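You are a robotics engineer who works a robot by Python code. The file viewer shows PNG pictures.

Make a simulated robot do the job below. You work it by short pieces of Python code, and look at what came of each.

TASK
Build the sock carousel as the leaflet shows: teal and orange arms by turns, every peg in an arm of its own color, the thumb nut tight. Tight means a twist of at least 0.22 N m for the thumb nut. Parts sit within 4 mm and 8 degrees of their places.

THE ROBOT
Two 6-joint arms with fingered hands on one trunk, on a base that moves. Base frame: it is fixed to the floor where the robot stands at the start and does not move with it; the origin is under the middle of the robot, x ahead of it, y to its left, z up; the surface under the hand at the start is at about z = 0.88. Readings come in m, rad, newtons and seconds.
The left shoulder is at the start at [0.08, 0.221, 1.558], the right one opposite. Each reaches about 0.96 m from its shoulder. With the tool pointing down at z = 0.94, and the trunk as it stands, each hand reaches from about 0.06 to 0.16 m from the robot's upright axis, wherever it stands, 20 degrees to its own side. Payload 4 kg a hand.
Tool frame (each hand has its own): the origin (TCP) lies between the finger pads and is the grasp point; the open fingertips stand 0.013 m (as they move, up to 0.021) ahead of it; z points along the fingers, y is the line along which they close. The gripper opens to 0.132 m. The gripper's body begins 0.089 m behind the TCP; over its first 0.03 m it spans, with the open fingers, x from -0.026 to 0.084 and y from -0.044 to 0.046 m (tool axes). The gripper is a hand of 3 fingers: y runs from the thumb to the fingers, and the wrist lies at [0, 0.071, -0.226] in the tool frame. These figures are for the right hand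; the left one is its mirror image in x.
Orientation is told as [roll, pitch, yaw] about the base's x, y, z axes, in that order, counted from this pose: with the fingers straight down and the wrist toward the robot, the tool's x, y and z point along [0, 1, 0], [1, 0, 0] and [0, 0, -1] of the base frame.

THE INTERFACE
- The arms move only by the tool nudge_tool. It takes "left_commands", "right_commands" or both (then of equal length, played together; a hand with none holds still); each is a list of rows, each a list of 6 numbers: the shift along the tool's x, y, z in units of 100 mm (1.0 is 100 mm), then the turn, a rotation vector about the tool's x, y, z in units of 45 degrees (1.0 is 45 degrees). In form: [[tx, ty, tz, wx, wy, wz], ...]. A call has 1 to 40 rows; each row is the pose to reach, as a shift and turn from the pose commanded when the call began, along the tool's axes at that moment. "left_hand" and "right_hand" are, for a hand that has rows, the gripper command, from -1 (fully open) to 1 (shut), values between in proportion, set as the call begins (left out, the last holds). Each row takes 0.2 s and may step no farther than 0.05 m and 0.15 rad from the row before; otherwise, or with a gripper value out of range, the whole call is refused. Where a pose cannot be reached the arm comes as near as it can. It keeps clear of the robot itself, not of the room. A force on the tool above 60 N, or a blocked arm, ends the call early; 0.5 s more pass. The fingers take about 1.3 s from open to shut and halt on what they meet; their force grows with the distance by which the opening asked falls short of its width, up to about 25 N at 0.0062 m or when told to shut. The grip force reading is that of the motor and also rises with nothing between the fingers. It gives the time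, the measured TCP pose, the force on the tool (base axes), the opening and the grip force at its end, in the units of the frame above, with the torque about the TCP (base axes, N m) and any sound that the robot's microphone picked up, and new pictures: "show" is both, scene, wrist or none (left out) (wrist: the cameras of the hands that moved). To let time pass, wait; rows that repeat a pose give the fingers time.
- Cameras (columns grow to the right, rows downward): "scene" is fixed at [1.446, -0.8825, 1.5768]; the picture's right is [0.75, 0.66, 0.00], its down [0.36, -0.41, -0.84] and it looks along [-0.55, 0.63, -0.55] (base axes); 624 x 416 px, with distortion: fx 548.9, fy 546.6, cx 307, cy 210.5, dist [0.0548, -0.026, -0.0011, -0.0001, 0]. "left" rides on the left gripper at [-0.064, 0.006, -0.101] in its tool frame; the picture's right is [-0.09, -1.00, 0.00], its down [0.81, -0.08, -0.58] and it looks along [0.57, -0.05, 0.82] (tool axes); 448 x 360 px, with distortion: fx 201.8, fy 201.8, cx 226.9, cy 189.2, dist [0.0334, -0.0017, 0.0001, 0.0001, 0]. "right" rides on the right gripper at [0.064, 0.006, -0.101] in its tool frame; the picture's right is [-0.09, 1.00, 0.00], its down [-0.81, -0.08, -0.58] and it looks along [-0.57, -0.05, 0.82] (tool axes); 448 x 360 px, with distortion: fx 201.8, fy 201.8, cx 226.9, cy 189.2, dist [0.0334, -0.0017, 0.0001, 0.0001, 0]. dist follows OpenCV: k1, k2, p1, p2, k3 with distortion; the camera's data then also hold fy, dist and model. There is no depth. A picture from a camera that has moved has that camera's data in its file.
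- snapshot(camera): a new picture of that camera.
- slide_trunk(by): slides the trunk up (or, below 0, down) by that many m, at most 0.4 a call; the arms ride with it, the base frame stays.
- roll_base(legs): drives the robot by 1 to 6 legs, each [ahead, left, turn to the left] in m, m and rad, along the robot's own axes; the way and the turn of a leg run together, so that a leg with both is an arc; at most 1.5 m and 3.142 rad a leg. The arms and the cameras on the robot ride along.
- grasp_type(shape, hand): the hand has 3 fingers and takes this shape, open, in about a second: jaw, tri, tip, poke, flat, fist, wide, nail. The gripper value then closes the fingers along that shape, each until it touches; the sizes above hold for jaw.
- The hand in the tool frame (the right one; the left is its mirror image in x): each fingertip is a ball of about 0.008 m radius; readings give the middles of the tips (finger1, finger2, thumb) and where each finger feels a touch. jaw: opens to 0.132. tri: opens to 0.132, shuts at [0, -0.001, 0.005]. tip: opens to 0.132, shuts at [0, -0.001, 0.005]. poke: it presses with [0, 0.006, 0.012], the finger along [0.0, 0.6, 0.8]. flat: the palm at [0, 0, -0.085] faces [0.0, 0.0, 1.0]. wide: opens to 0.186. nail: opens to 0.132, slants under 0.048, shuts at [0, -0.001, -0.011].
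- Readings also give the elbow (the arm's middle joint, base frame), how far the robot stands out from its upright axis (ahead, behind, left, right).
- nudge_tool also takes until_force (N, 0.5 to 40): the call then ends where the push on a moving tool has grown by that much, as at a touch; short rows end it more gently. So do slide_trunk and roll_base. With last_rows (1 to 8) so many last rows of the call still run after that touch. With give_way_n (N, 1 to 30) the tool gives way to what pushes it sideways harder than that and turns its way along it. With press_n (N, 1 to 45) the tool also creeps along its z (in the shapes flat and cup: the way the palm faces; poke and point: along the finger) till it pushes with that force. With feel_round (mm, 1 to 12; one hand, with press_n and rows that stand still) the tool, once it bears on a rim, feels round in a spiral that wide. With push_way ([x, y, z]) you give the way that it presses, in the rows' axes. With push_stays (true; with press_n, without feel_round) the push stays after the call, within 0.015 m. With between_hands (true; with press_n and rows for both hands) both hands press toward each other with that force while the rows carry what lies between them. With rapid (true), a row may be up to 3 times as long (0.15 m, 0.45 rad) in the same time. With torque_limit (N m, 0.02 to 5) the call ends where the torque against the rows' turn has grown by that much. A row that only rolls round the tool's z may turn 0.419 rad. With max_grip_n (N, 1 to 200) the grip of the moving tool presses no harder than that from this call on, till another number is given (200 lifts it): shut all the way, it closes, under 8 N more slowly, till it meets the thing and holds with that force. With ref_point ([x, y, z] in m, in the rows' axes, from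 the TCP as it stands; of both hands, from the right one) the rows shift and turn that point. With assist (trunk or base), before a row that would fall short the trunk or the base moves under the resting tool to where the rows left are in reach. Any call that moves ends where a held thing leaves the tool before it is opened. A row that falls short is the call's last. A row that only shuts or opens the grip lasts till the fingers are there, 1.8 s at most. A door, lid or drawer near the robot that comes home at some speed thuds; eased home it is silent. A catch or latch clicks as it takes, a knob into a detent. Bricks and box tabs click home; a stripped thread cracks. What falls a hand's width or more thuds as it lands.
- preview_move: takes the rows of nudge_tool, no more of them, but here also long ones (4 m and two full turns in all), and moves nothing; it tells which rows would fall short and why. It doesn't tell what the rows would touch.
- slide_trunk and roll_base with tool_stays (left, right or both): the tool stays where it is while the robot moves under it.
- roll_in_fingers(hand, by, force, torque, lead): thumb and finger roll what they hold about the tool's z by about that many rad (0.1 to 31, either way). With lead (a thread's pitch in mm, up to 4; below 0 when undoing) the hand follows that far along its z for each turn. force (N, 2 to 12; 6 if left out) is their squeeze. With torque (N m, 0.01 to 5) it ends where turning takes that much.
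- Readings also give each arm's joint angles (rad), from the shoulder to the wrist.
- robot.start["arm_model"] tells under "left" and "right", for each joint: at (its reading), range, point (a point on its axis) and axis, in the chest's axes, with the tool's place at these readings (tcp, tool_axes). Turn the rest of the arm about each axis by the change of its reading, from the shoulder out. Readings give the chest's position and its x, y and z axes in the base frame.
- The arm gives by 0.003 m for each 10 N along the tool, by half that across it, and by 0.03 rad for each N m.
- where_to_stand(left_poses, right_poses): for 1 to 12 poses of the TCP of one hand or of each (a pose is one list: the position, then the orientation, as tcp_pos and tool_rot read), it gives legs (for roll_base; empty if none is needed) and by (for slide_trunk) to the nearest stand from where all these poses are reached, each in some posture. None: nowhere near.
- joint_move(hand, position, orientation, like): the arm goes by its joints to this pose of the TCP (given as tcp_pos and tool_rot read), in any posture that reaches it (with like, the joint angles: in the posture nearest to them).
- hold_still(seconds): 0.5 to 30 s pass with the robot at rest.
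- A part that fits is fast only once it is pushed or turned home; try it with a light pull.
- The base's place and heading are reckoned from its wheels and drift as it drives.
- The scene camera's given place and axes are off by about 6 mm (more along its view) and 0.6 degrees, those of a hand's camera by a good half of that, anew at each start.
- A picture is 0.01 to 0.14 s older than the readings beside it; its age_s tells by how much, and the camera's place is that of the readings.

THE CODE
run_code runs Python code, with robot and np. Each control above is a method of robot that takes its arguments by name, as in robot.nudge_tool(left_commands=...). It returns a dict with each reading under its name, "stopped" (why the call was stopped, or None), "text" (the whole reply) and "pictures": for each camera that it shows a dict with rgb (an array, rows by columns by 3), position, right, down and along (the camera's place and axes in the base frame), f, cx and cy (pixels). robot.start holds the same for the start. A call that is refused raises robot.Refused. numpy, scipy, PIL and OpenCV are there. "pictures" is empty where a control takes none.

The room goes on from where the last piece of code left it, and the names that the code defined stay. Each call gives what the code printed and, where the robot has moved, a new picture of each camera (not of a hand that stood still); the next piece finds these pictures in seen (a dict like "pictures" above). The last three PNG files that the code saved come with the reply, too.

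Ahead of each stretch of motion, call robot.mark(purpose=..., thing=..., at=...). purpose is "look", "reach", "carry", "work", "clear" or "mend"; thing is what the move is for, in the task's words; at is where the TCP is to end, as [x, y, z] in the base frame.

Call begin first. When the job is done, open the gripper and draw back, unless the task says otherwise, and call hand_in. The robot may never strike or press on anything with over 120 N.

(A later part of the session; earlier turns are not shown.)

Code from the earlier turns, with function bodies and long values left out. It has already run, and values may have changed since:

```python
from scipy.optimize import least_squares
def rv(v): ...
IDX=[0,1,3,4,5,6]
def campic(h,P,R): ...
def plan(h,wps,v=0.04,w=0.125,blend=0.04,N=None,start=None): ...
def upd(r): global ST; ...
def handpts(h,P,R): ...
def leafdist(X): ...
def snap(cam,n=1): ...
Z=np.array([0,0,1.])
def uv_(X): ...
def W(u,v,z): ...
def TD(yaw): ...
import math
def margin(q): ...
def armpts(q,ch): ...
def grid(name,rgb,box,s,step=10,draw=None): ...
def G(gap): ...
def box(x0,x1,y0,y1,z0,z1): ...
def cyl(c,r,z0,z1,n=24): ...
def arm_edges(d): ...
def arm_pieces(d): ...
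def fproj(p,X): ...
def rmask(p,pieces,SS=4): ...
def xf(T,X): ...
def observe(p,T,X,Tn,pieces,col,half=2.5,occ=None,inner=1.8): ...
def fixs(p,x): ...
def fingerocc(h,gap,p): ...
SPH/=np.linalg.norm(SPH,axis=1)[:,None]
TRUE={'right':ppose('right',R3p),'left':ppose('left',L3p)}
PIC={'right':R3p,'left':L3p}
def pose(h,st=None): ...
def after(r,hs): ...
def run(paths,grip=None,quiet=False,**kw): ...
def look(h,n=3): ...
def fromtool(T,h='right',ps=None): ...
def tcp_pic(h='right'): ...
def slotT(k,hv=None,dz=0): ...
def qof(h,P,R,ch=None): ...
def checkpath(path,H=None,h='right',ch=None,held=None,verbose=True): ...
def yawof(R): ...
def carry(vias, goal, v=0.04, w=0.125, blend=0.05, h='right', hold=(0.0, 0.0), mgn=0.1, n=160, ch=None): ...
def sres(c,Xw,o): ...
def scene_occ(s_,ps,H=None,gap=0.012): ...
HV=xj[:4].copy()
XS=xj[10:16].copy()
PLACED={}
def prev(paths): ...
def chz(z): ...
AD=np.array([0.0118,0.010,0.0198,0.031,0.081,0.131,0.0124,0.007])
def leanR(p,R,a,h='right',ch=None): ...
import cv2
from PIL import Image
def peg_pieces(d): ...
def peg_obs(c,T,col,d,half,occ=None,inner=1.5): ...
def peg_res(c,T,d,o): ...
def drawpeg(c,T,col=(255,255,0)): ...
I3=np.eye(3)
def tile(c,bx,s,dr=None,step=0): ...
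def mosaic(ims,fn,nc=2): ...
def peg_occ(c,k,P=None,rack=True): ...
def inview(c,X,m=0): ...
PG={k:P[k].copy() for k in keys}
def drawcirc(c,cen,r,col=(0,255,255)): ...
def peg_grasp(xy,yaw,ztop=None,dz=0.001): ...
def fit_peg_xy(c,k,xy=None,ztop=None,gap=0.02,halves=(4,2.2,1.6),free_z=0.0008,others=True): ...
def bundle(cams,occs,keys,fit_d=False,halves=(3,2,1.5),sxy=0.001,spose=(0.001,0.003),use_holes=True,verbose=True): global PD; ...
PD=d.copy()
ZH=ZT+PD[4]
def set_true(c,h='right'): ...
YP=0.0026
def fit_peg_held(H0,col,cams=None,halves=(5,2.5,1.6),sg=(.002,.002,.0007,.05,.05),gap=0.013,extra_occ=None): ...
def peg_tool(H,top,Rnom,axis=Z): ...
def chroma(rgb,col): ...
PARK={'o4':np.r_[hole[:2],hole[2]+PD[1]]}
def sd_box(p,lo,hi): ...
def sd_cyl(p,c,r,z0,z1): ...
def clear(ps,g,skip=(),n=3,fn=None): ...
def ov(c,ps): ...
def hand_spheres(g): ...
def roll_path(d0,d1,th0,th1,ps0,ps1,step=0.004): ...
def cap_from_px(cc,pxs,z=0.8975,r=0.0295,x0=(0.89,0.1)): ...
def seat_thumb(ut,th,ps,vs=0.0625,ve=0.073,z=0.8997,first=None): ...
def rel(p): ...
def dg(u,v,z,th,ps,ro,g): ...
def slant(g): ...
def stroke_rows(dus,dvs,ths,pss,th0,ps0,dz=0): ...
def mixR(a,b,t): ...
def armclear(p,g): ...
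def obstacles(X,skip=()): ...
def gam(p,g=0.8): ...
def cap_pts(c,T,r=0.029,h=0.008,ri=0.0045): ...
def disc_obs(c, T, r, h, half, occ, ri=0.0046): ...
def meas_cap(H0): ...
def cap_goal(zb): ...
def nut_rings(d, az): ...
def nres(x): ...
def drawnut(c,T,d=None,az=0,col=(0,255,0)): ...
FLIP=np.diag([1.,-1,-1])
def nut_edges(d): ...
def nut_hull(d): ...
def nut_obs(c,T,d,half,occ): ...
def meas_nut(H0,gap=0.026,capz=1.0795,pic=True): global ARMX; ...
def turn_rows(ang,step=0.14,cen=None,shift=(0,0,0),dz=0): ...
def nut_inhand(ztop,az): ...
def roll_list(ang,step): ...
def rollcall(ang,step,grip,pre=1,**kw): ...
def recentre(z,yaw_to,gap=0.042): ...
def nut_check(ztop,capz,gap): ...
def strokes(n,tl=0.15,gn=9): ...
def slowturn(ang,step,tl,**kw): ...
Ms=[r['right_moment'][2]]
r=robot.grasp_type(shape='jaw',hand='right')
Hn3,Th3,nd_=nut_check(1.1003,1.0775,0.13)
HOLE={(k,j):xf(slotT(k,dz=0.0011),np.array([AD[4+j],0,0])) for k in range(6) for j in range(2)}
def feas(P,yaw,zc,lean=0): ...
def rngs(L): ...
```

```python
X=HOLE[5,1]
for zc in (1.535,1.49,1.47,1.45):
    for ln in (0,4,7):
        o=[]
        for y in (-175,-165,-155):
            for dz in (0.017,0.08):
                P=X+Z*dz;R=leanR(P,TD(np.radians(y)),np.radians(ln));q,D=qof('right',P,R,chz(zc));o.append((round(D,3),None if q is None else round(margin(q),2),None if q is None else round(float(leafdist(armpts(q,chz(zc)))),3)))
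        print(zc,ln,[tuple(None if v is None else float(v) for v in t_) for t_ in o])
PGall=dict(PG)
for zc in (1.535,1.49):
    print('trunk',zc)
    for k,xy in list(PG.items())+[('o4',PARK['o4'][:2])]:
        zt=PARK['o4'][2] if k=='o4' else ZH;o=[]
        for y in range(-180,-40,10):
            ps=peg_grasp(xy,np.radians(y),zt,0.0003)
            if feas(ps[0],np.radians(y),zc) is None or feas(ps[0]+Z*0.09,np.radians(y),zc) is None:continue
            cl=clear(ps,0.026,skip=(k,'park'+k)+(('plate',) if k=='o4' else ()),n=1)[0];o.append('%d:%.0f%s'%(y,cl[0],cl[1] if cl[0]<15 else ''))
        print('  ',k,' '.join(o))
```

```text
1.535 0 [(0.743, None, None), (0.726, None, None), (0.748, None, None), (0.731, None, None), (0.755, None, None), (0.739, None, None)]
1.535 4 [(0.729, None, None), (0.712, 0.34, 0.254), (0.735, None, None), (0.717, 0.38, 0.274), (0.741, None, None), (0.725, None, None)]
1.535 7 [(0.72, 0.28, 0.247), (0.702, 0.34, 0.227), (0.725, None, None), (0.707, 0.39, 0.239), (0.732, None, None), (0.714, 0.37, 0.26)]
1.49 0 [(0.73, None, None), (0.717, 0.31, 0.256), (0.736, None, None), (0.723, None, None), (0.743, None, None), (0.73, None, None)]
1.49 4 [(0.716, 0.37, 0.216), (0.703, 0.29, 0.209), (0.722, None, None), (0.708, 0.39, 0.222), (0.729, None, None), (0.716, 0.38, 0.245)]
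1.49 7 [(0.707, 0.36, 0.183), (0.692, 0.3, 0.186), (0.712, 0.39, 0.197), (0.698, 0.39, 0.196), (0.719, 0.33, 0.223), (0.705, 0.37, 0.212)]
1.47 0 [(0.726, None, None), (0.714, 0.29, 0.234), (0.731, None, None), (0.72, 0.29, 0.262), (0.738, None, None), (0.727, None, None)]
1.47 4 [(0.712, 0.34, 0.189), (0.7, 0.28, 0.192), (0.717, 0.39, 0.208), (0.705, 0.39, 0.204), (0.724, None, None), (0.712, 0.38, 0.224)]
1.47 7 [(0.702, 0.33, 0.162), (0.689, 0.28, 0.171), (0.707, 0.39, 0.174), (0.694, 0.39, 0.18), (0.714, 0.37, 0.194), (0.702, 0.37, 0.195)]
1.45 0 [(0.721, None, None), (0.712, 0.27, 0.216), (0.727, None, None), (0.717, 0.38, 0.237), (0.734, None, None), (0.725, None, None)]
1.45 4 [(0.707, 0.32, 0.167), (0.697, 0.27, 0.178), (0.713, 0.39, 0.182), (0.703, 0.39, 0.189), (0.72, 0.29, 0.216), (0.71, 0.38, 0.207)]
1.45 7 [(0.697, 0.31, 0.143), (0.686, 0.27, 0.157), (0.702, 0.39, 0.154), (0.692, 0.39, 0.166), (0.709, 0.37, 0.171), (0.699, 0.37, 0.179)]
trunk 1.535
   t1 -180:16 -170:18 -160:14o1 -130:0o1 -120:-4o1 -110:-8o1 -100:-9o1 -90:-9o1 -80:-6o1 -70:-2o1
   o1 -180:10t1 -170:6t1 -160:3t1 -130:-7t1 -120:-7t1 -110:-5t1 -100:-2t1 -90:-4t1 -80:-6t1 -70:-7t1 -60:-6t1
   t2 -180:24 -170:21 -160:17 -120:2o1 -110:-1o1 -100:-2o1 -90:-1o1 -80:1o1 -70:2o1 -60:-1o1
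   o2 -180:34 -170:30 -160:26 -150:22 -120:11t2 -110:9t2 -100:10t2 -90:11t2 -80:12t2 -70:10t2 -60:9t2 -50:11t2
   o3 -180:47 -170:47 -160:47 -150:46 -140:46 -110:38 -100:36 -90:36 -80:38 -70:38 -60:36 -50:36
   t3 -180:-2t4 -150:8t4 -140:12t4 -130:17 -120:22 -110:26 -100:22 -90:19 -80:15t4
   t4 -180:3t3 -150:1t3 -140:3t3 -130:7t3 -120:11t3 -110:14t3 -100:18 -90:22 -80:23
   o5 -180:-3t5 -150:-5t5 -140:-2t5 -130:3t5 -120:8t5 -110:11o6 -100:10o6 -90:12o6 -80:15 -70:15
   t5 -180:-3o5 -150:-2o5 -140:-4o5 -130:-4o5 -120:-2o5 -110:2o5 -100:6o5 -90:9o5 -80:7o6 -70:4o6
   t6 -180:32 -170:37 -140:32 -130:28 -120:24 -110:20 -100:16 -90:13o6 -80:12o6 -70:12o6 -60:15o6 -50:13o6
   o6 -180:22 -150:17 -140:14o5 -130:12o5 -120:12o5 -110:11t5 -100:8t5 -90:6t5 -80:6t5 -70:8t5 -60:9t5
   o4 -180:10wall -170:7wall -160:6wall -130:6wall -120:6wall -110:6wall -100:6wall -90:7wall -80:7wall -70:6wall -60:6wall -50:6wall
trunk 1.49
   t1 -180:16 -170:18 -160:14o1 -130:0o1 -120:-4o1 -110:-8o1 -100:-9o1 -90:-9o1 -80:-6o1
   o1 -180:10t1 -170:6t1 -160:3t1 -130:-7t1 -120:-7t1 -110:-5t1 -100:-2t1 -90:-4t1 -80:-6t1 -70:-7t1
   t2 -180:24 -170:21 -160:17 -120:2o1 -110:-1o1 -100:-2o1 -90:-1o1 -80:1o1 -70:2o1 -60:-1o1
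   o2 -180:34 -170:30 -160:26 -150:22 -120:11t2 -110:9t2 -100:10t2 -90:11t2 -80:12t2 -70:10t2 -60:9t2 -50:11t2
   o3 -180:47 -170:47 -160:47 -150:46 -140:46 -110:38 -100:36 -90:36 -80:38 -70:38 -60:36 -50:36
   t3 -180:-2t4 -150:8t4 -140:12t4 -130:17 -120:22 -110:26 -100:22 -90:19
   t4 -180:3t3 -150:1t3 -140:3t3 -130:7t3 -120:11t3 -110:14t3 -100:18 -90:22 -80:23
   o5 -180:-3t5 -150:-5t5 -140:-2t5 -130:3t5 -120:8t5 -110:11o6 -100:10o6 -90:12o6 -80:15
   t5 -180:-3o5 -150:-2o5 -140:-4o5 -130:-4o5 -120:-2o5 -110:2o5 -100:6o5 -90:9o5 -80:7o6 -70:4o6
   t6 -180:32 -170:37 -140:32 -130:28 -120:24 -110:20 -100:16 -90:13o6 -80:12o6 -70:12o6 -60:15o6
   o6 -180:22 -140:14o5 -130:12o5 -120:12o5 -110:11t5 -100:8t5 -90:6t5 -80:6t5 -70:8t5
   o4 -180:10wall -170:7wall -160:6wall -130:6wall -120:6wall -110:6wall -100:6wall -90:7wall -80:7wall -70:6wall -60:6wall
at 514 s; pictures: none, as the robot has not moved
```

```python
zc=1.49
for k,xy in list(PG.items())+[('o4',PARK['o4'][:2])]:
    zt=PARK['o4'][2] if k=='o4' else ZH;o=[]
    gone=[j for j in PG if j[0]=='t'] if k[0]=='o' else []
    for y in range(-290,-150,10):
        ps=peg_grasp(xy,np.radians(y),zt,0.0003);q=feas(ps[0],np.radians(y),zc)
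        if q is None or q[6]>0 or feas(ps[0]+Z*0.09,np.radians(y),zc) is None:continue
        cl=clear(ps,0.026,skip=tuple(gone)+(k,'park'+k)+(('plate','wall') if k=='o4' else ()),n=1)[0];o.append('%d:%.0f%s'%(y,cl[0],cl[1] if cl[0]<15 else ''))
    print('  ',k,' '.join(o))
for kk,X in HOLE.items():
    o=[]
    for y in range(-270,-190,10):
        qs=[qof('right',X+Z*dz,TD(np.radians(y)),chz(zc)) for dz in (0.017,0.08,0.11)]
        if all(q is not None and q[6]<0 for q,D in qs):o.append('%d:D%.3f m%.2f L%.3f'%(y,qs[0][1],min(margin(q) for q,D in qs),min(leafdist(armpts(q,chz(zc))) for q,D in qs)))
    print(kk,' | '.join(o))
for y in (-205,-210,-215):
    for ln in (4,6,8):
        P=HOLE[5,1]+Z*0.017;R=leanR(P,TD(np.radians(y)),np.radians(ln));q,D=qof('right',P,R,chz(zc));print(y,ln,round(D,3),None if q is None else q[IDX].round(2))
```

```text
t1 -220:0o1 -210:4o1 -200:8o1 -190:12o1 -180:16 -170:18 -160:14o1
   o1 -220:50 -210:54 -200:56 -190:51 -180:46 -170:42 -160:39
   t2 -210:10o1 -200:15 -190:20 -180:24 -170:21 -160:17
   o2 -210:40 -200:39 -190:37 -180:35 -170:35 -160:36
   o3 -210:46 -200:46 -190:47 -180:47 -170:47 -160:47
   t3 -240:18 -230:13t4 -220:8t4 -210:4t4 -200:-0t4 -190:-2t4 -180:-2t4
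   t4 -240:7t3 -230:4t3 -220:1t3 -210:-0t3 -200:1t3 -190:3t3 -180:3t3
   o5 -250:13o6 -240:16 -230:20 -220:24 -210:28 -200:32 -190:36 -180:39
   t5 -260:6o6 -250:8o6 -240:9o6 -230:7o6 -220:4o5 -210:0o5 -200:-3o5 -190:-4o5 -180:-3o5
   t6 -250:12o6 -240:10o6 -230:11o6 -220:13o6 -210:17 -200:22 -190:27 -180:32 -170:37
   o6 -250:19 -240:24 -230:30 -220:35 -210:40 -200:37 -190:33 -180:30
   o4 -230:53 -220:51 -210:51 -200:52 -190:53 -180:52 -170:51 -160:52
(0, 0) -270:D0.713 m0.24 L0.219 | -260:D0.701 m0.30 L0.191 | -250:D0.690 m0.37 L0.171 | -240:D0.679 m0.43 L0.156 | -230:D0.669 m0.49 L0.144 | -220:D0.661 m0.44 L0.135 | -210:D0.655 m0.27 L0.128 | -200:D0.651 m0.10 L0.123
(0, 1) -240:D0.717 m0.38 L0.232 | -230:D0.707 m0.57 L0.207 | -220:D0.699 m0.54 L0.188 | -210:D0.692 m0.35 L0.175 | -200:D0.687 m0.17 L0.165
(1, 0) -270:D0.625 m-0.03 L0.133 | -260:D0.613 m0.05 L0.129 | -250:D0.601 m0.13 L0.124 | -240:D0.591 m0.20 L0.119 | -230:D0.581 m0.26 L0.115 | -220:D0.572 m0.32 L0.112 | -210:D0.566 m0.25 L0.109 | -200:D0.561 m0.11 L0.106
(1, 1) -270:D0.623 m-0.08 L0.149 | -260:D0.611 m0.00 L0.147 | -250:D0.600 m0.08 L0.144 | -240:D0.588 m0.16 L0.139 | -230:D0.578 m0.22 L0.135 | -220:D0.569 m0.28 L0.131 | -210:D0.561 m0.31 L0.128 | -200:D0.555 m0.17 L0.124
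(2, 0) -270:D0.549 m-0.08 L0.099 | -260:D0.538 m-0.00 L0.097 | -250:D0.527 m0.07 L0.096 | -240:D0.517 m0.13 L0.096 | -230:D0.508 m0.18 L0.096 | -220:D0.501 m0.23 L0.096 | -210:D0.495 m0.12 L0.096 | -200:D0.492 m-0.01 L0.094
(2, 1) -270:D0.505 m-0.15 L0.108 | -260:D0.494 m-0.08 L0.111 | -250:D0.483 m-0.01 L0.112 | -240:D0.473 m0.06 L0.111 | -230:D0.464 m0.11 L0.110 | -220:D0.456 m0.15 L0.109 | -210:D0.451 m0.12 L0.108 | -200:D0.447 m-0.00 L0.108
(3, 0) -270:D0.575 m0.05 L0.084 | -260:D0.564 m0.13 L0.086 | -250:D0.554 m0.19 L0.083 | -240:D0.545 m0.25 L0.082 | -230:D0.538 m0.28 L0.083 | -220:D0.532 m0.14 L0.084 | -210:D0.529 m0.00 L0.087
(3, 1) -270:D0.547 m0.05 L0.084 | -260:D0.536 m0.12 L0.085 | -250:D0.527 m0.18 L0.087 | -240:D0.519 m0.23 L0.090 | -230:D0.512 m0.21 L0.094 | -220:D0.507 m0.07 L0.098 | -210:D0.505 m-0.07 L0.100
(4, 0) -270:D0.670 m0.25 L0.131 | -260:D0.659 m0.33 L0.121 | -250:D0.649 m0.39 L0.114 | -240:D0.640 m0.40 L0.110 | -230:D0.633 m0.34 L0.105 | -220:D0.627 m0.18 L0.102 | -210:D0.624 m0.02 L0.101
(4, 1) -270:D0.690 m0.35 L0.158 | -260:D0.679 m0.36 L0.143 | -250:D0.670 m0.35 L0.134 | -240:D0.661 m0.33 L0.127 | -230:D0.655 m0.30 L0.122 | -220:D0.650 m0.13 L0.118 | -210:D0.647 m-0.04 L0.117
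(5, 0) -250:D0.711 m0.51 L0.202 | -240:D0.701 m0.52 L0.177 | -230:D0.693 m0.51 L0.161 | -220:D0.686 m0.34 L0.151 | -210:D0.681 m0.16 L0.144 | -200:D0.679 m-0.02 L0.140
(5, 1) 
-205 4 0.714 [ 1.41  1.07  0.5  -0.18 -0.82 -2.86]
-205 6 0.707 [ 1.41  1.01  0.61 -0.18 -0.83 -2.86]
-205 8 0.701 [ 1.41  0.96  0.69 -0.18 -0.83 -2.86]
-210 4 0.715 [ 1.4   1.08  0.47 -0.26 -0.83 -2.73]
-210 6 0.708 [ 1.4   1.02  0.58 -0.26 -0.84 -2.73]
-210 8 0.702 [ 1.4   0.97  0.67 -0.26 -0.85 -2.73]
-215 4 0.717 [ 1.39  1.11  0.42 -0.34 -0.83 -2.59]
-215 6 0.71 [ 1.39  1.04  0.55 -0.34 -0.86 -2.61]
-215 8 0.704 [ 1.39  0.99  0.65 -0.34 -0.86 -2.61]
at 514 s; pictures: none, as the robot has not moved
```

```python
SEAT={}   # hole -> colour of seated peg
ARMP=np.zeros((6,4));ARMP[:,1]=0.0011
def armT(k,d=None):
    T=slotT(k);d=ARMP[k] if d is None else d;return T[0]+T[1]@[d[0],0,d[1]],T[1]@rv([0,d[2],d[3]])
def holeP(kk,d=None):return xf(armT(kk[0],d),np.array([AD[4+kk[1]],0,0]))
def obst2(X,skip=()):
    D=obstacles(X,skip);D.pop('tray',None)
    dd=[]
    for k in range(6):
        T=armT(k);L=(X-T[0])@T[1];dd.append(sd_box(L,[0,-0.006,-0.01],[0.131,0.006,0]))
        for j in range(2):
            if ('h',k,j) not in skip:h=holeP((k,j));dd.append(sd_cyl(X,h,0.0124,h[2]-0.01,h[2]))
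    if 'arms' not in skip:D['arms']=np.min(dd,0)
    D['nut']=np.minimum(sd_cyl(X,HV,0.017,1.07,1.101),sd_cyl(X,HV,0.053,1.03,1.078))
    for kk in SEAT:h=holeP(kk);D['s%d%d'%kk]=sd_cyl(X,h,0.0115,h[2]-0.06,h[2]+0.0145)
    return {k:v for k,v in D.items() if k not in skip}
HN=(np.array([0,YP,0.0003]),FLIP)
def pathclear(path,g,H=None,skip=(),start=None,verbose=True):
    pts=[start or pose('right')]+list(path);best=(9e9,);bp=(9e9,)
    for i,(a,b) in enumerate(zip(pts[:-1],pts[1:])):
        for s in (0.33,0.67,1):
            p=(a[0]*(1-s)+b[0]*s,mixR(a[1],b[1],s));best=min(best,clear(p,g,skip,1,obst2)[0]+(i,))
            if H is not None:
                X=xf(p,xf(H,np.c_[np.zeros((8,2)),np.linspace(-0.0673,-0.02,8)]));D=obst2(X,skip);bp=min([bp]+[(round(float(d.min()-0.0055)*1000,1),k,i) for k,d in D.items()])
    if verbose:print('clear hand',best,'peg',bp if H is not None else '')
    return min(best[0],bp[0])
P0,R0_=pose('right');gp=peg_grasp(PG['t3'],np.radians(-240),ZH,0.0003);goal=(gp[0]+Z*(0.03+0.045),gp[1])
path=carry([P0+Z*0.06,W(0.88,-0.30,1.15),goal[0]+Z*0.05],goal,v=0.04,w=0.14,blend=0.03,hold=(0.02,0.02))
print(checkpath(path));pathclear(path[3:],0.026,start=path[2]);pathclear(path[:3],0.09)
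for p in path[:6]:print((p[0]-P0).round(3),round(np.degrees(yawof(p[1]))))
print(prev({'right':path}))
```

```text
turn 252 deg, lean max 57
rows 39 margin 0.11 D 0.624 leaf(hand) 0.108 leaf(arm) 0.122 elbowz 1.16 dq 0.13 q end [ 0.72  0.23  1.7  -0.72 -1.81 -1.86]
True
clear hand (24.0, 'nut', 'f2nail', 0) peg 
clear hand (9.5, 'nut', 'thumbnail', 0) peg 
[0.    0.    0.016] -132
[0.    0.    0.031] -128
[-0.001  0.002  0.044] -122
[-0.003  0.007  0.053] -117
[-0.007  0.014  0.057] -112
[-0.012  0.023  0.059] -106
True
at 514 s; pictures: scene
```

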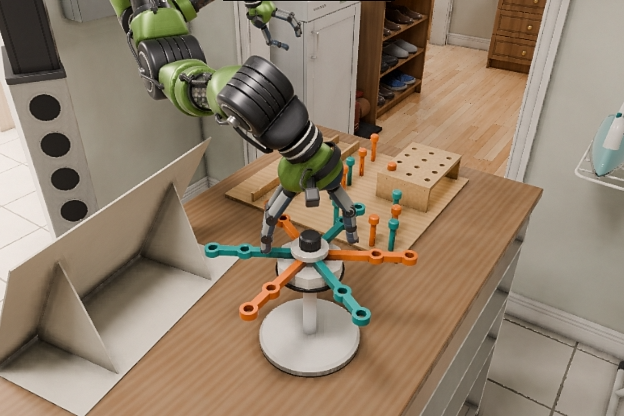

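```python
robot.mark(purpose='reach',thing='teal peg',at=[float(x) for x in gp[0]])
r=run({'right':path},grip={'right':G(0.027)})
if not r['stopped'] and np.linalg.norm(pose('right')[0]-goal[0])<0.008:
    r=robot.slide_trunk(by=-0.045);after(r,['right']);print(r['clock'],pose('right')[0]-gp[0],r['chest position'])
def meas_pick(k,gap=0.027):
    c=look('right',4);oc=fingerocc('right',gap,PIC['right'])
    keys=[j for j in PG if inview(c,np.r_[PG[j],ZH-0.02],10) and np.linalg.norm(PG[j]-PG[k])<0.16]
    P_,_,cs,dd=bundle([c],[oc],keys,sxy=0.0006,spose=(0.0015,0.003),use_holes=False);set_true(cs[0])
    x=fit_peg_xy(cs[0],k,P_[k],gap=gap)
    grid('/tmp/r.png',c['rgb'],(140,90,310,250),5,0,sum([drawpeg(cs[0],(np.r_[P_[j],ZH],I3)) for j in keys if j!=k],[])+drawpeg(cs[0],(x,I3),(255,0,255)))
    return x
xk=meas_pick('t3')
```

```text
t 523.4 stopped: None
  right [ 0.8457 -0.1065  1.038 ] err mm [-0.9  2.2 -1.1] rot [ 0.002 -0.003  0.002] F [-0.1, 0.4, 0.4] M [0.01, -0.01, 0.0] gap 0.0272 gf 0.0 q [ 0.72  0.23  1.71 -0.72 -1.81 -1.85] zc 1.5345
  {"right joints allow a turn about the tool's z of": [0.349, -1.222]}
524.6 [-0.0012  0.0015  0.0293] [0.1687, -0.2379, 1.4906]
bundle res 0.20 {'t1': [-0.1, -0.0], 'o1': [0.0, 0.0], 't3': [-0.6, -0.3], 't4': [-0.1, -0.8], 'o5': [0.3, 0.0], 't5': [-0.1, 0.2], 't6': [0.1, 0.4], 'o6': [0.4, 0.3]} PD [0.0103 0.0142 0.0022 0.0055 0.0728] poses [[0.0, 0.6, 0.8, -2.6, 1.2, -0.8]] {(0, 't1'): 42, (0, 'o1'): 30, (0, 't3'): 26, (0, 't4'): 24, (0, 'o5'): 39, (0, 't5'): 34, (0, 't6'): 38, (0, 'o6'): 59} 0
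peg t3 d mm [ 1.4  0.4 -2.9] n 30 res 0.17
at 525 s; pictures: scene, right, left, r.png
```

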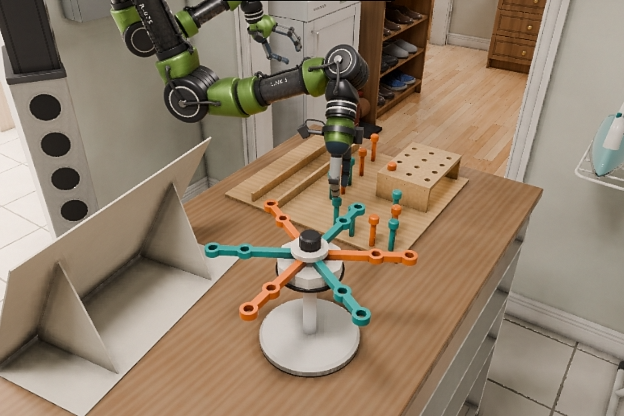

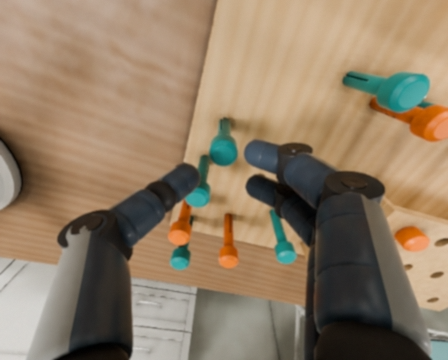

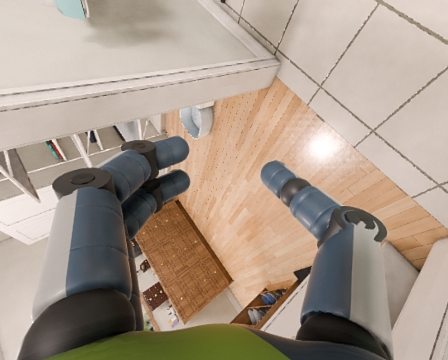

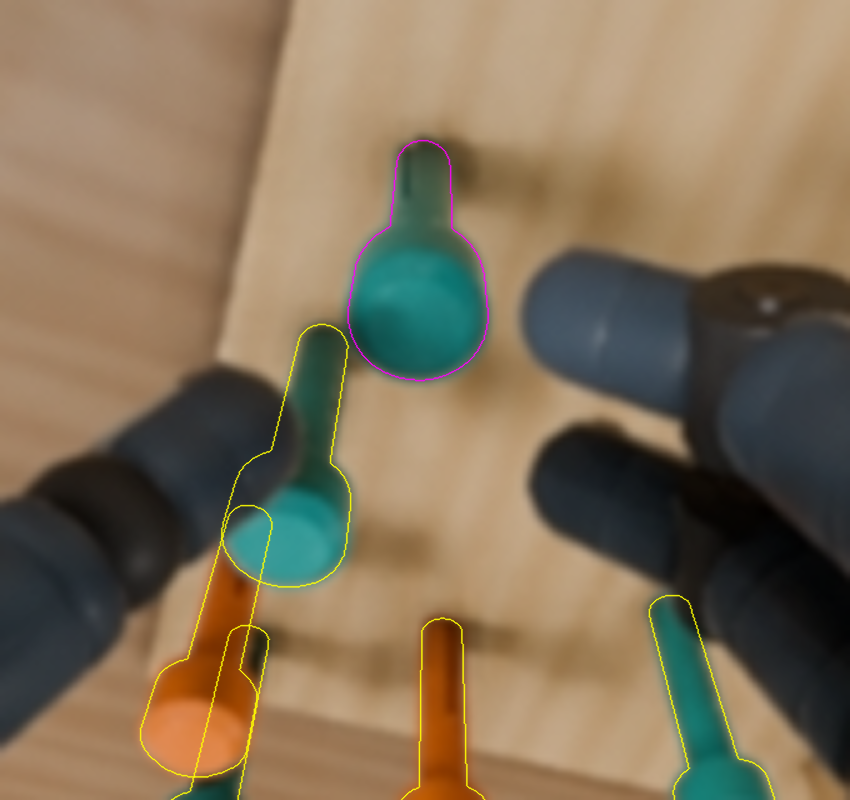

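```python
def pick(k,x,R=None,dz=-0.001,gn=12):
    P0,R0_=pose('right');R=TD(yawof(R0_)) if R is None else R
    Pg=np.r_[x[:2],x[2]+dz]-R@[0,YP,0]
    path=plan('right',[(Pg+Z*0.016,R),(Pg,R)],v=0.011,blend=0.004);cl=pathclear(path,0.027,skip=(k,'park'+k,'plate','wall') if k in PARK else (k,))
    assert cl>1.5
    r=run({'right':path},until_force=2,quiet=True);print(r['clock'],r['stopped'],((pose('right')[0]-Pg)*1000).round(1))
    if r['stopped']:return None
    Tw=(np.array(x),I3);P,R=pose('right');H0=(R.T@(Tw[0]-P),R.T@Tw[1]);H0=(np.array([0,YP,H0[0][2]]),H0[1])
    r=run({'right':[pose('right')]*2},grip={'right':1},max_grip_n=gn,quiet=True);ft=np.array(r['right_fingertips']);print(r['clock'],'gap',r['right_finger_gap'],'gf',r['right_gripper_force'],'F',r['right_mean force'],r.get('right_touch'))
    look('right',4);Hh=fit_peg_held(H0,k[0]);tc=tcp_pic()
    grid('/tmp/r.png',tc['rgb'],(170,110,280,220),8,0,drawpeg(tc,Hh,(255,0,255)))
    return Hh,r
Hp,r=pick('t3',xk)
```

```text
clear hand (17.2, 't4', 'thumb2', 4) peg 
526.7 None [ 1.1  0.1 -0.6]
528.2 gap 0.0128 gf 8.5 F [-0.12, 0.26, 0.08] [[0.0078, 0.0091, 0.0045], [-0.0055, 0.0085, 0.0043], [0.001, -0.0091, 0.003]]
held peg top [-0.   1.1 -1.9] tip [ 0.2  1.7 70.8] n 11 res 0.13
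at 528 s; pictures: scene, right, r.png
```

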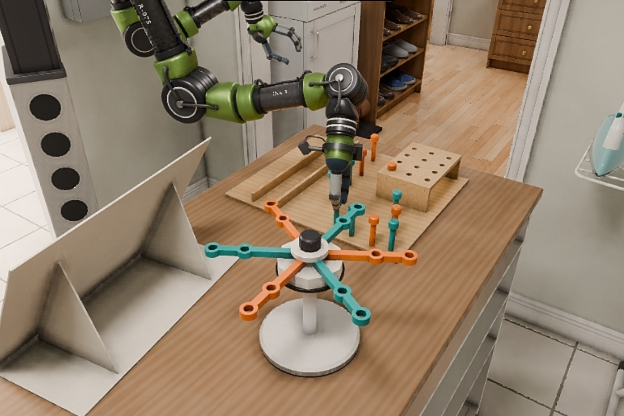

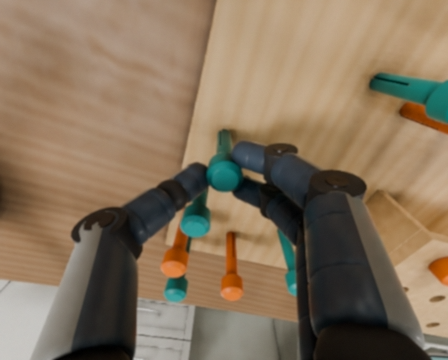

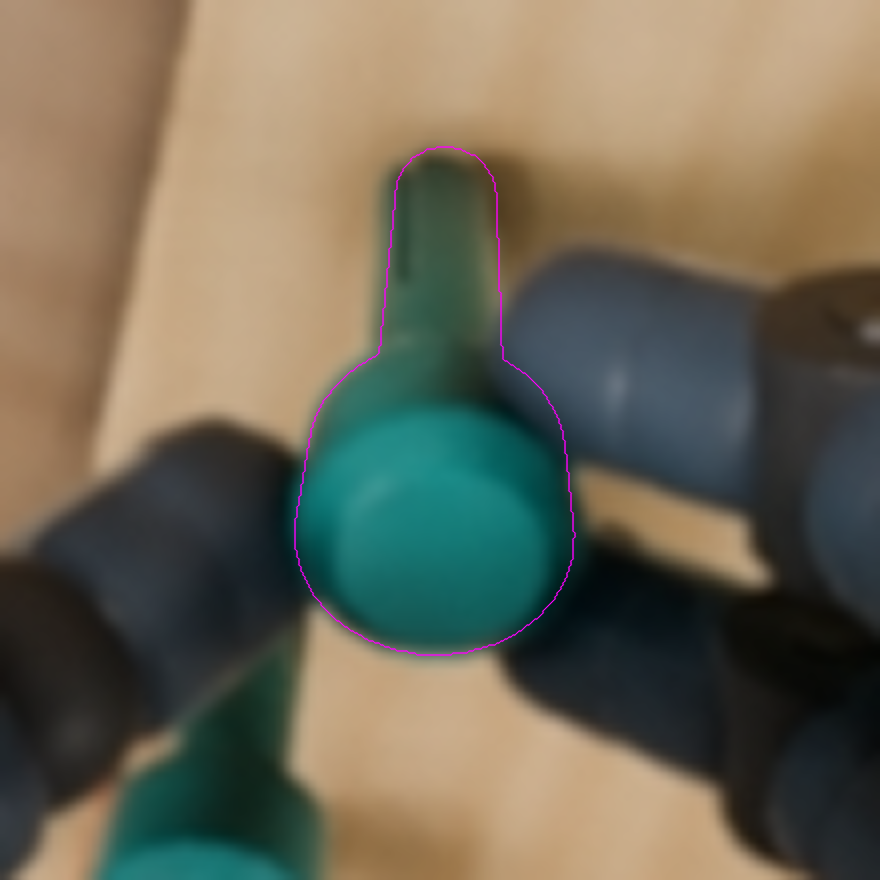

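```python
_chroma1=chroma
def chroma(rgb,col):
    if col=='T':
        f=rgb.astype(np.float32);return np.clip(((f[...,1]-f[...,0])+30)/48,-0.5,1.25)
    return _chroma1(rgb,col)
COL={'t':'T','o':'O'}
Hp=fit_peg_held(Hp,'T');tc=tcp_pic();grid('/tmp/r.png',tc['rgb'],(170,110,280,220),8,0,drawpeg(tc,Hp,(255,0,255)))
def carry_plan(k,kk,Hp,yaw,lean=0,above=0.006,zt=1.182):
    P0,R0_=pose('right');h=holeP(kk);Rn_=TD(np.radians(yaw));ax=Z
    if lean:ax=-leanR(h,TD(0),np.radians(lean))[:,2]
    goal=peg_tool(Hp,h+ax*(PD[4]+above),Rn_ if not lean else leanR(h,Rn_,np.radians(lean)),ax)
    d=(goal[0]-P0)*[1,1,0];L=np.linalg.norm(d);d/=L
    vias=[P0+Z*0.10,np.r_[(P0+d*min(0.12,0.4*L))[:2],zt],np.r_[(goal[0]-d*0.02)[:2],zt]]
    path=carry(vias,goal,v=0.04,w=0.125,blend=0.035,hold=(0.05,0.03),mgn=0.08)
    ok=checkpath(path);cl=pathclear(path[:-1],0.013,Hp,skip=(k,'park'+k,('h',)+kk)+(('plate',) if k in PARK else ()))
    return path,ok,cl,goal
path,ok,cl,goal=carry_plan('t3',(3,1),Hp,-235)
for p in path:print(uv_(p[0]).round(3),round(np.degrees(yawof(p[1]))),round(np.degrees(math.acos(-p[1][2,2]))))
```

```text
held peg top [ 0.2  1.2 -2.2] tip [-0.   0.8 70.6] n 23 res 0.20
turn 5 deg, lean max 10
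rows 16 margin 0.10 D 0.543 leaf(hand) 0.076 leaf(arm) 0.107 elbowz 1.13 dq 0.10 q end [ 1.54  0.47  1.82 -0.37 -1.69 -2.7 ]
clear hand (16.1, 't4', 'thumb2', 0) peg (16.8, 'arms', 14)
[ 0.828 -0.214  0.974] 120 0
[ 0.828 -0.214  1.004] 120 1
[ 0.828 -0.216  1.042] 120 3
[ 0.828 -0.231  1.075] 120 6
[ 0.828 -0.256  1.103] 121 8
[ 0.828 -0.282  1.13 ] 121 9
[ 0.828 -0.309  1.156] 122 10
[ 0.828 -0.34   1.177] 122 10
[ 0.828 -0.376  1.182] 123 9
[ 0.828 -0.414  1.182] 123 8
[ 0.827 -0.451  1.182] 124 5
[ 0.827 -0.489  1.182] 124 2
[ 0.827 -0.526  1.182] 125 0
[ 0.827 -0.562  1.173] 125 0
[ 0.827 -0.579  1.156] 125 0
[ 0.827 -0.585  1.145] 125 0
at 528 s; pictures: r.png
```

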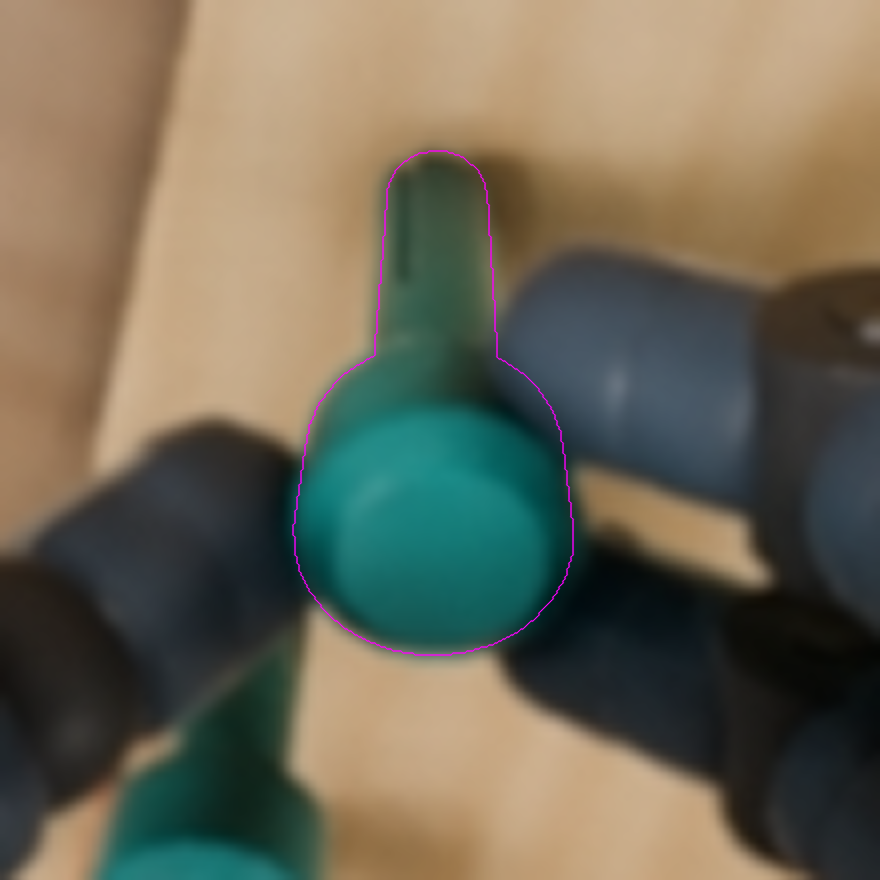

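```python
def seatT(kk):return (holeP(kk)+Z*PD[1],I3)
def meas_hole(kk,H0,col,gap=0.013,held=True,pic=True,sgH=(.001,.001,.0007,.03,.03)):
    look('right',6);sp=fixs(snap('scene',8),XS);ps0=pose('right');tc=tcp_pic();fo=fingerocc('right',gap,PIC['right']);X,Tn=arm_edges(AD);pcs=arm_pieces(AD)[1:]+[box(0.011,0.02,-0.006,0.006,-0.01,0)];pp=peg_pieces(PD)
    keep=X[:,0]>0.036;X,Tn=X[keep],Tn[keep]
    def un(x):
        ps=(ps0[0]+x[:3],rv(x[3:6])@ps0[1]);c=campic('right',*ps);c['rgb']=tc['rgb']
        c_=H0[0]+H0[1]@[0,0,-0.006];Rn_=rv([x[9],x[10],0])@H0[1];return ps,c,(c_+x[6:9]+Rn_@[0,0,0.006],Rn_)
    AT=lambda x,k:armT(k,ARMP[k]+x[11+4*k:15+4*k])
    x=np.zeros(35);sg=np.r_[[.0015]*3,[.002]*3,sgH,[.0003,.0005,.005,.004]*6]
    def wm(cam,L):return rmask(cam,L) if L else np.zeros((cam['rgb'].shape[0]*4,cam['rgb'].shape[1]*4),np.uint8)
    dil=lambda M,n:cv2.dilate(M,np.ones((n,n),np.uint8))
    seated=[xf(seatT(j),v) for j in SEAT for v in pp];hub=[cyl(HV[:2],0.031,1.066,1.079,24),cyl(HV[:2],0.017,1.079,1.101,24)]
    for it in range(4):
        ps,c,Hn=un(x);Tp=fromtool(Hn,ps=ps);hf=3.5 if it<2 else 1.8
        sh=rmask(sp,[xf(ps,SPH*s_[3]*1.1+s_[:3]) for s_ in hand_spheres(gap)[0]])
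        same=[xf(AT(x,k),v) for k in range(6) if PLACED[k]==col for v in pcs]+[xf(seatT(j),v) for j in SEAT if SEAT[j]==col for v in pp]+[xf((np.r_[PG[j],ZH-0.001],I3),v) for j in PG if j[0]==col for v in pp]
        pw=[xf(Tp,v) for v in pp]
        O=[peg_obs(tc,Hn,COL[col],PD,min(hf,3),fo|wm(c,same)),peg_obs(sp,Tp,COL[col],PD,min(hf,2.5),sh|wm(sp,same))]
        tray=[xf((np.r_[PG[j],ZH-0.001],I3),v) for j in PG for v in pp]
        ho=fo|wm(c,pw+seated+hub+tray);so=scene_occ(sp,ps)|sh|wm(sp,pw+seated+hub+tray)
        OA=[(k,observe(c,AT(x,k),X,Tn,pcs,PLACED[k],hf,ho),observe(sp,AT(x,k),X,Tn,pcs,PLACED[k],2,so,1.3)) for k in range(6)]
        def f(x):
            ps,c,Hn=un(x);r=[peg_res(tc,Hn,PD,O[0]) if len(O[0][0]) else [],peg_res(sp,fromtool(Hn,ps=ps),PD,O[1]) if len(O[1][0]) else []]
            for k,a,b in OA:Xa=xf(AT(x,k),X);r+=[sres(c,Xa,a),sres(sp,Xa,b)]
            r=np.concatenate(r)/0.4;return np.r_[np.sign(r)*np.sqrt(2*(np.sqrt(1+r*r)-1)),x/sg]
        s=least_squares(f,x,x_scale=0.001,max_nfev=8);x=s.x
    ps,c,Hn=un(x);TRUE['right']=ps;Tp=fromtool(Hn,ps=ps);h=xf(AT(x,kk[0]),np.array([AD[4+kk[1]],0,0]));tip=xf(Tp,np.array([0,0,-PD[4]]));ax=Tp[1][:,2]
    cross=tip+ax*(h[2]-tip[2])/ax[2]
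    print('n',[len(o[0]) for o in O],[(len(a[0]),len(b[0])) for k,a,b in OA][kk[0]],'res %.2f'%(np.median(np.abs(s.fun))*0.4),'dtool',(x[:6]*1000).round(1),'dH',(x[6:11]*1000).round(1),'dhole',((h-holeP(kk))*1000).round(1))
    print('  tip-hole mm',((tip-h)*1000).round(1),'axis at rim',((cross-h)[:2]*1000).round(1),'tilt deg',np.degrees(ax[:2]).round(1))
    if pic:
        q=fproj(sp,h+Z*0.025)[0].astype(int)
        mosaic([tile(c,(175,95,275,205),6,drawpeg(tc,Hn,(255,0,255))+drawcirc(c,h,0.007,(255,255,0))),tile(sp,(q[0]-28,q[1]-36,q[0]+28,q[1]+30),10,drawpeg(sp,Tp,(255,0,255))+drawcirc(sp,h,0.007,(255,255,0)))],'/tmp/m.png',2)
    return Hn,h
assert ok and cl>5 and prev({'right':path})
robot.mark(purpose='carry',thing='teal peg',at=[float(v) for v in goal[0]-Z*0.06])
del PG['t3']
r=run({'right':path})
Hp,h=meas_hole((3,1),Hp,'t')
```

```text
t 531.9 stopped: None
  right [ 0.8966 -0.4771  1.1439] err mm [ 2.9 -0.1 -0.8] rot [0.003 0.002 0.002] F [-0.1, 0.0, -0.3] M [0.0, -0.03, 0.01] gap 0.0126 gf 12.5 q [ 1.54  0.47  1.82 -0.37 -1.69 -2.7 ] zc 1.4911
  {'right_touch': [[0.0092, 0.009, 0.0044], [-0.0076, 0.0081, 0.0049], [0.0008, -0.0094, 0.0042]], "right joints allow a turn about the tool's z of": [0.698, -0.349]}
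n [13, 22] (40, 58) res 0.21 dtool [-0.7  1.   0.6 -3.6 -0.6  0.2] dH [  0.8   0.3  -1.4  22.2 -15.5] dhole [-0.1  0.4 -0.3]
  tip-hole mm [ 3.2 -0.4  7.5] axis at rim [ 3.3 -0.5] tilt deg [-1.4  0.5]
at 532 s; pictures: scene, right, m.png
```

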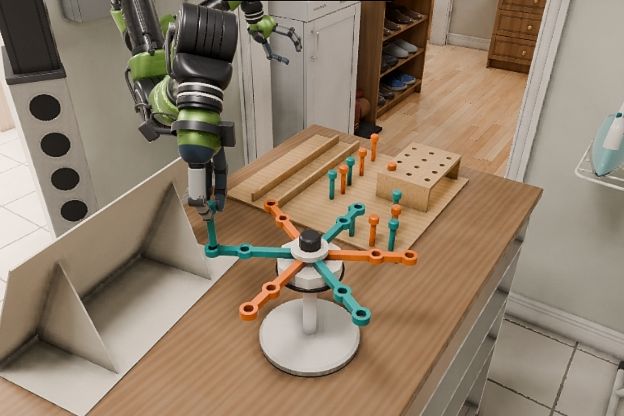

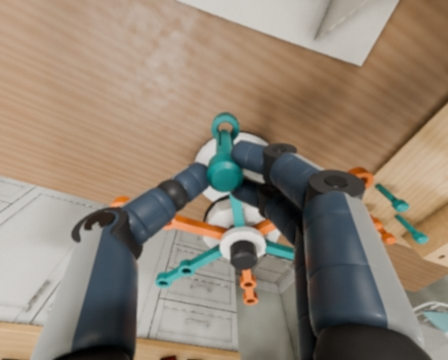

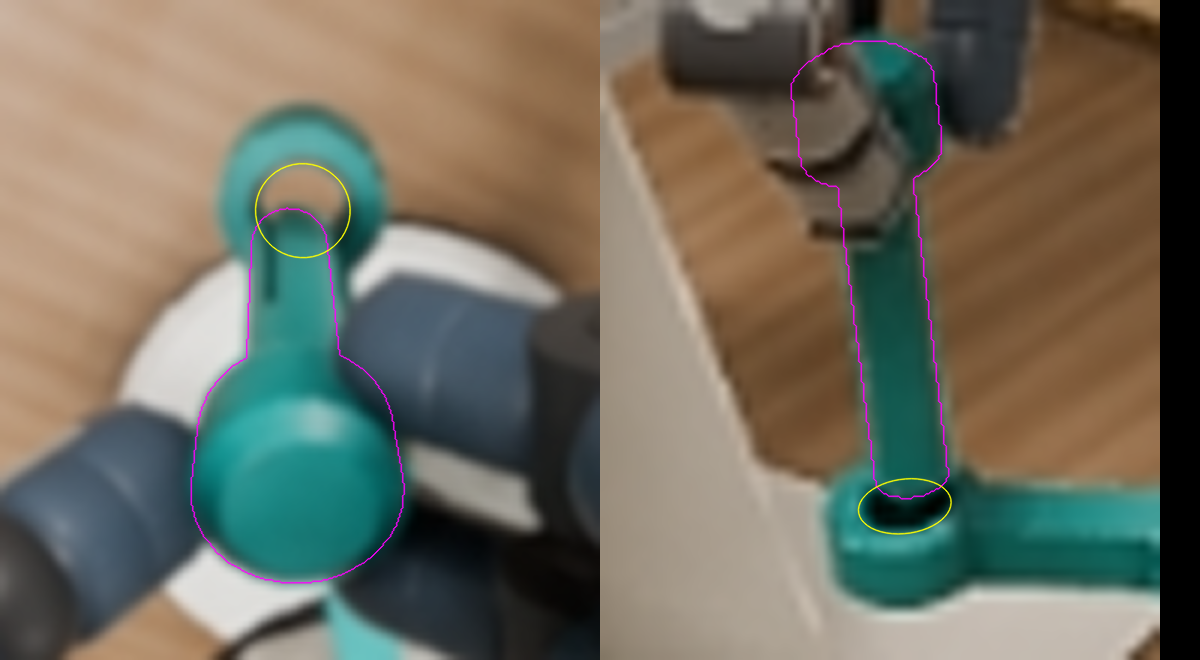

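```python
Hp0=(np.array([0.0002,0.0012,-0.0022]),rv([0.0055,-0.003,0])@FLIP);print(xf(Hp0,np.array([0,0,-PD[4]]))*1000)
Hp,h=meas_hole((3,1),Hp0,'t',sgH=(.0004,.0004,.0005,.003,.008))
```

```text
[-0.0183  0.7998 70.556 ]
n [15, 21] (42, 58) res 0.23 dtool [-0.8  0.9  0.6 -4.  -0.7  0.4] dH [ 0.3 -0.4 -0.5  4.4 -9.5] dhole [-0.2  0.4 -0.3]
  tip-hole mm [2.9 0.  6.6] axis at rim [2.9 0. ] tilt deg [-0.5 -0.1]
at 532 s; pictures: m.png
```

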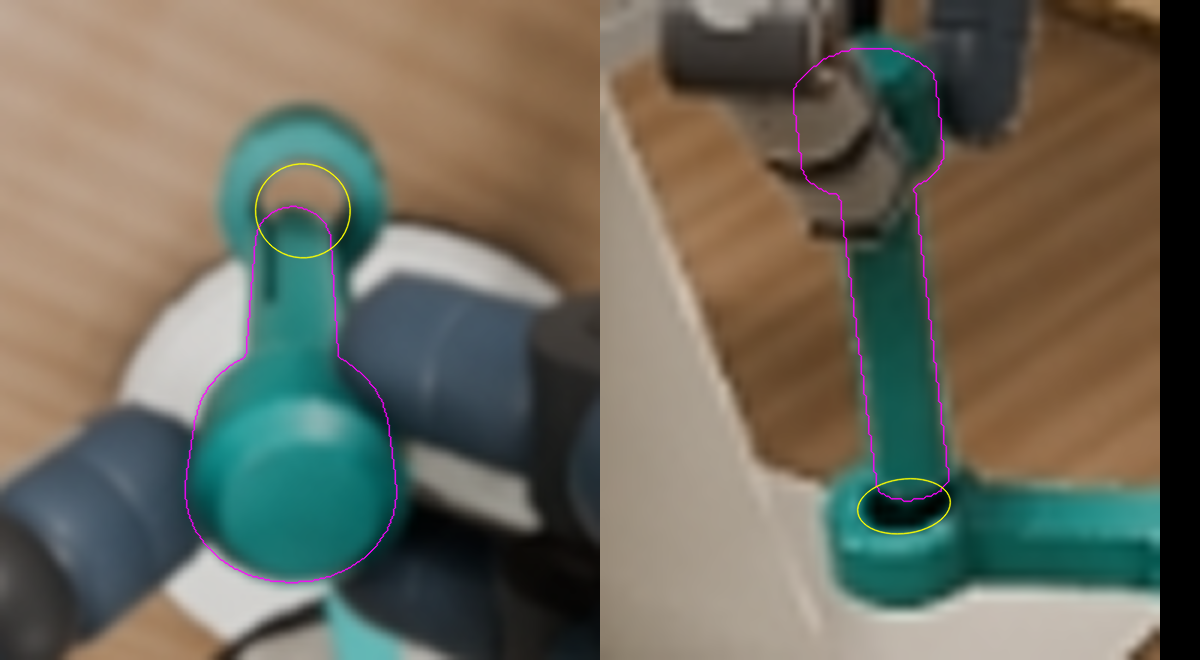

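```python
def insert(kk,Hp,h,bias=(0,0),lean=0,gapseat=0.0045):
    P0,R0_=pose('right');Tp=fromtool(Hp);ax0=Tp[1][:,2];tip=xf(Tp,np.array([0,0,-PD[4]]));h=h+np.r_[bias,0]
    ax=Z if not lean else -leanR(h,TD(0),np.radians(lean))[:,2]
    if np.degrees(np.linalg.norm(np.cross(ax0,ax)))<0.9:ax=ax0
    hz=h-ax*0.003*(lean>0)+Z*0.003*(lean>0);s0=(tip[2]-h[2])
    L=-(PD[4]-PD[1])+gapseat
    ss=[max(0.0035,s0-0.002),0.002,0.0,-0.002,-0.005,-0.009]+list(np.linspace(-0.009,L,11)[1:])
    path=[peg_tool(Hp,hz+ax*(PD[4]+s),R0_,ax) for s in ss]
    cl=pathclear(path,0.013,skip=(('h',)+kk,'arms'))
    r=run({'right':path},until_force=2.5,quiet=True);e=(pose('right')[0]-path[-1][0])*1000
    print(r['clock'],r['stopped'],'err',e.round(1),'F',r['right_ft_force'],r.get('heard',''))
    return r,e
r,e=insert((3,1),Hp,h,bias=(0.0002,-0.0002))
sp=fixs(snap('scene',4),XS);q=fproj(sp,h)[0].astype(int);grid('/tmp/s.png',sp['rgb'],(q[0]-40,q[1]-40,q[0]+40,q[1]+45),9,0)
```

```text
clear hand (76.8, 'nut', 'f22', 15) peg 
536.2 stopped in row 16 (right hand): the force on the tool changed by as much as was asked; the commanded pose now lies on the row's line, as far along as the tool got err [-0.5 -0.7 -0.3] F [2.6, 1.9, 0.3]
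at 536 s; pictures: scene, right, s.png
```

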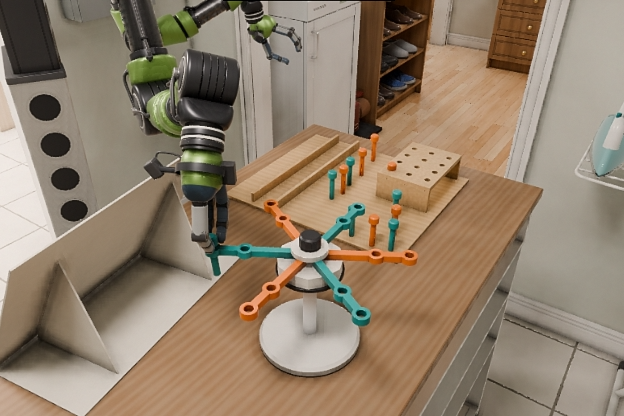

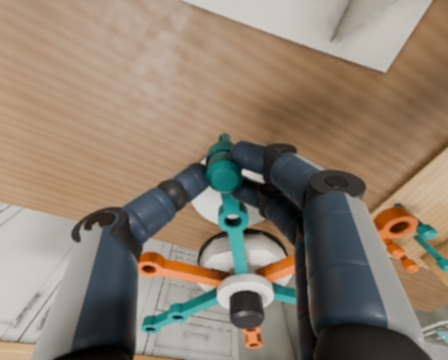

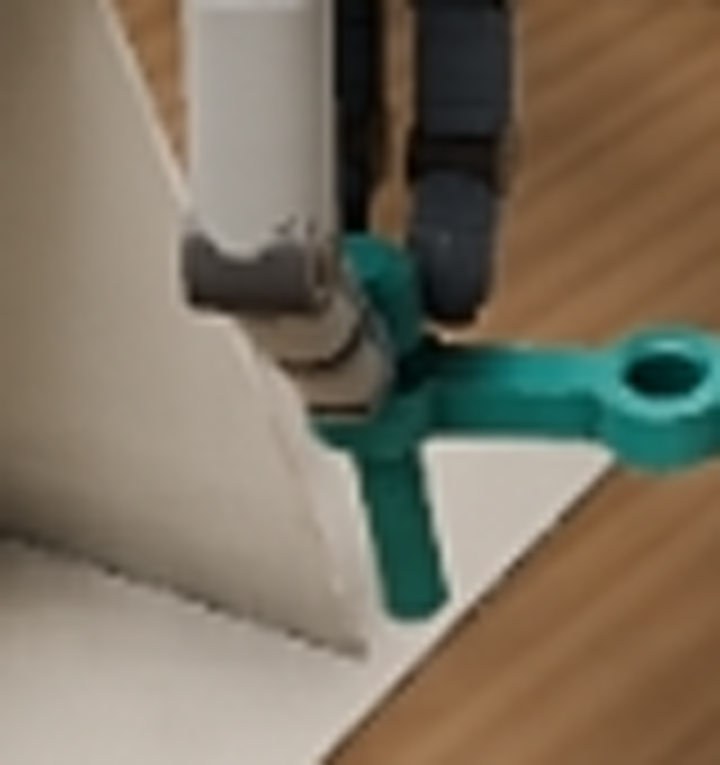

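```python
def release(kk,col):
    robot.mark(purpose='clear',thing=('teal' if col=='t' else 'orange')+' peg',at=[float(v) for v in pose('right')[0]+Z*0.04])
    r=run({'right':[pose('right')]*2},grip={'right':G(0.027)},quiet=True);print(r['clock'],'gap',r['right_finger_gap'],r['right_mean force'],r.get('heard',''),r.get('right_touch'));SEAT[kk]=col
ZHF=0.9612
def goto_peg(k,yaw,Rg=None,zt=1.145):
    P0,R0_=pose('right');top=np.array(PARK[k]) if k in PARK else np.r_[PG[k],ZHF]
    R=TD(np.radians(yaw)) if Rg is None else Rg;goal=(top+Z*0.031-R@[0,YP,0],R)
    d=(goal[0]-P0)*[1,1,0];L=np.linalg.norm(d);d/=L
    # stay high until past the carousel's rim
    s=next(s for s in np.arange(0,1,0.005) if all(np.linalg.norm((P0+d*t_)[:2]-HV[:2])>0.20 for t_ in np.arange(s,max(L,s+0.01),0.01)))
    vias=[np.r_[P0[:2],zt],np.r_[(P0+d*min(s,L-0.03))[:2],zt],goal[0]+Z*0.055]
    path=carry(vias,goal,v=0.04,w=0.125,blend=0.03,hold=(0.03,0.04),mgn=0.08);ok=checkpath(path)
    cl=pathclear(path[2:],0.027,start=path[1]);c0=pathclear(path[:2],0.027,verbose=False)
    assert ok and cl>5 and c0>-1.5,(ok,cl,c0)
    assert prev({'right':path})
    robot.mark(purpose='reach',thing=('teal' if k[0]=='t' else 'orange')+' peg',at=[float(v) for v in goal[0]-Z*0.032])
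    r=run({'right':path},quiet=True);print(r['clock'],r['stopped'],((pose('right')[0]-goal[0])*1000).round(1),r.get('heard',''))
    assert not r['stopped']
def meas_pick(k,gap=0.027):
    c=look('right',4);oc=fingerocc('right',gap,PIC['right'])
    keys=[j for j in PG if inview(c,np.r_[PG[j],ZH-0.02],10) and np.linalg.norm(PG[j]-PG[k])<0.16]
    P_,_,cs,dd=bundle([c],[oc],keys,sxy=0.0006,spose=(0.0015,0.003),use_holes=False,verbose=False);set_true(cs[0]);cc_=cs[0]
    x0=np.r_[P_[k],ZHF];x=x0.copy();oc=oc|peg_occ(cc_,k,rack=False)
    for hf in (4,2.2,1.6):
        o=peg_obs(cc_,(x,I3),COL[k[0]],PD,hf,oc)
        s=least_squares(lambda x:np.r_[peg_res(cc_,(x,I3),PD,o)/0.4,(x-x0)/[.004,.004,.0005]],x,loss='soft_l1',x_scale=0.001);x=s.x
    print('peg',k,'cam d',(dd[0]*1000).round(1),'d mm',((x-np.r_[PG[k],ZHF])*1000).round(1),'n',len(o[0]),'res %.2f'%(np.median(np.abs(s.fun))*0.4))
    global IM1;IM1=tile(c,(170,100,280,200),6,drawpeg(cc_,(x,I3),(255,0,255)));Image.fromarray(IM1).save('/tmp/r.png')
    return x
release((3,1),'t')
goto_peg('t4',-238)
xk=meas_pick('t4')
sp=fixs(snap('scene',4),XS);q=fproj(sp,holeP((3,1)))[0].astype(int);grid('/tmp/s.png',sp['rgb'],(q[0]-40,q[1]-30,q[0]+50,q[1]+45),9,0,drawpeg(sp,seatT((3,1))))
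```

```text
537.6 gap 0.027 [0.66, 0.43, 0.05]  None
turn -3 deg, lean max 0
rows 15 margin 0.09 D 0.565 leaf(hand) 0.055 leaf(arm) 0.096 elbowz 1.15 dq 0.09 q end [ 0.77  0.33  1.55 -0.7  -1.72 -1.89]
clear hand (16.8, 't4', 'f2nail', 12) peg 
541.1 None [-0.3  0.9  0.6] 
peg t4 cam d [-0.1 -0.2  0.5 -1.5 -1.2 -0.4] d mm [ 0.7 -0.1  0.1] n 42 res 0.18
at 541 s; pictures: scene, right, r.png, s.png
```

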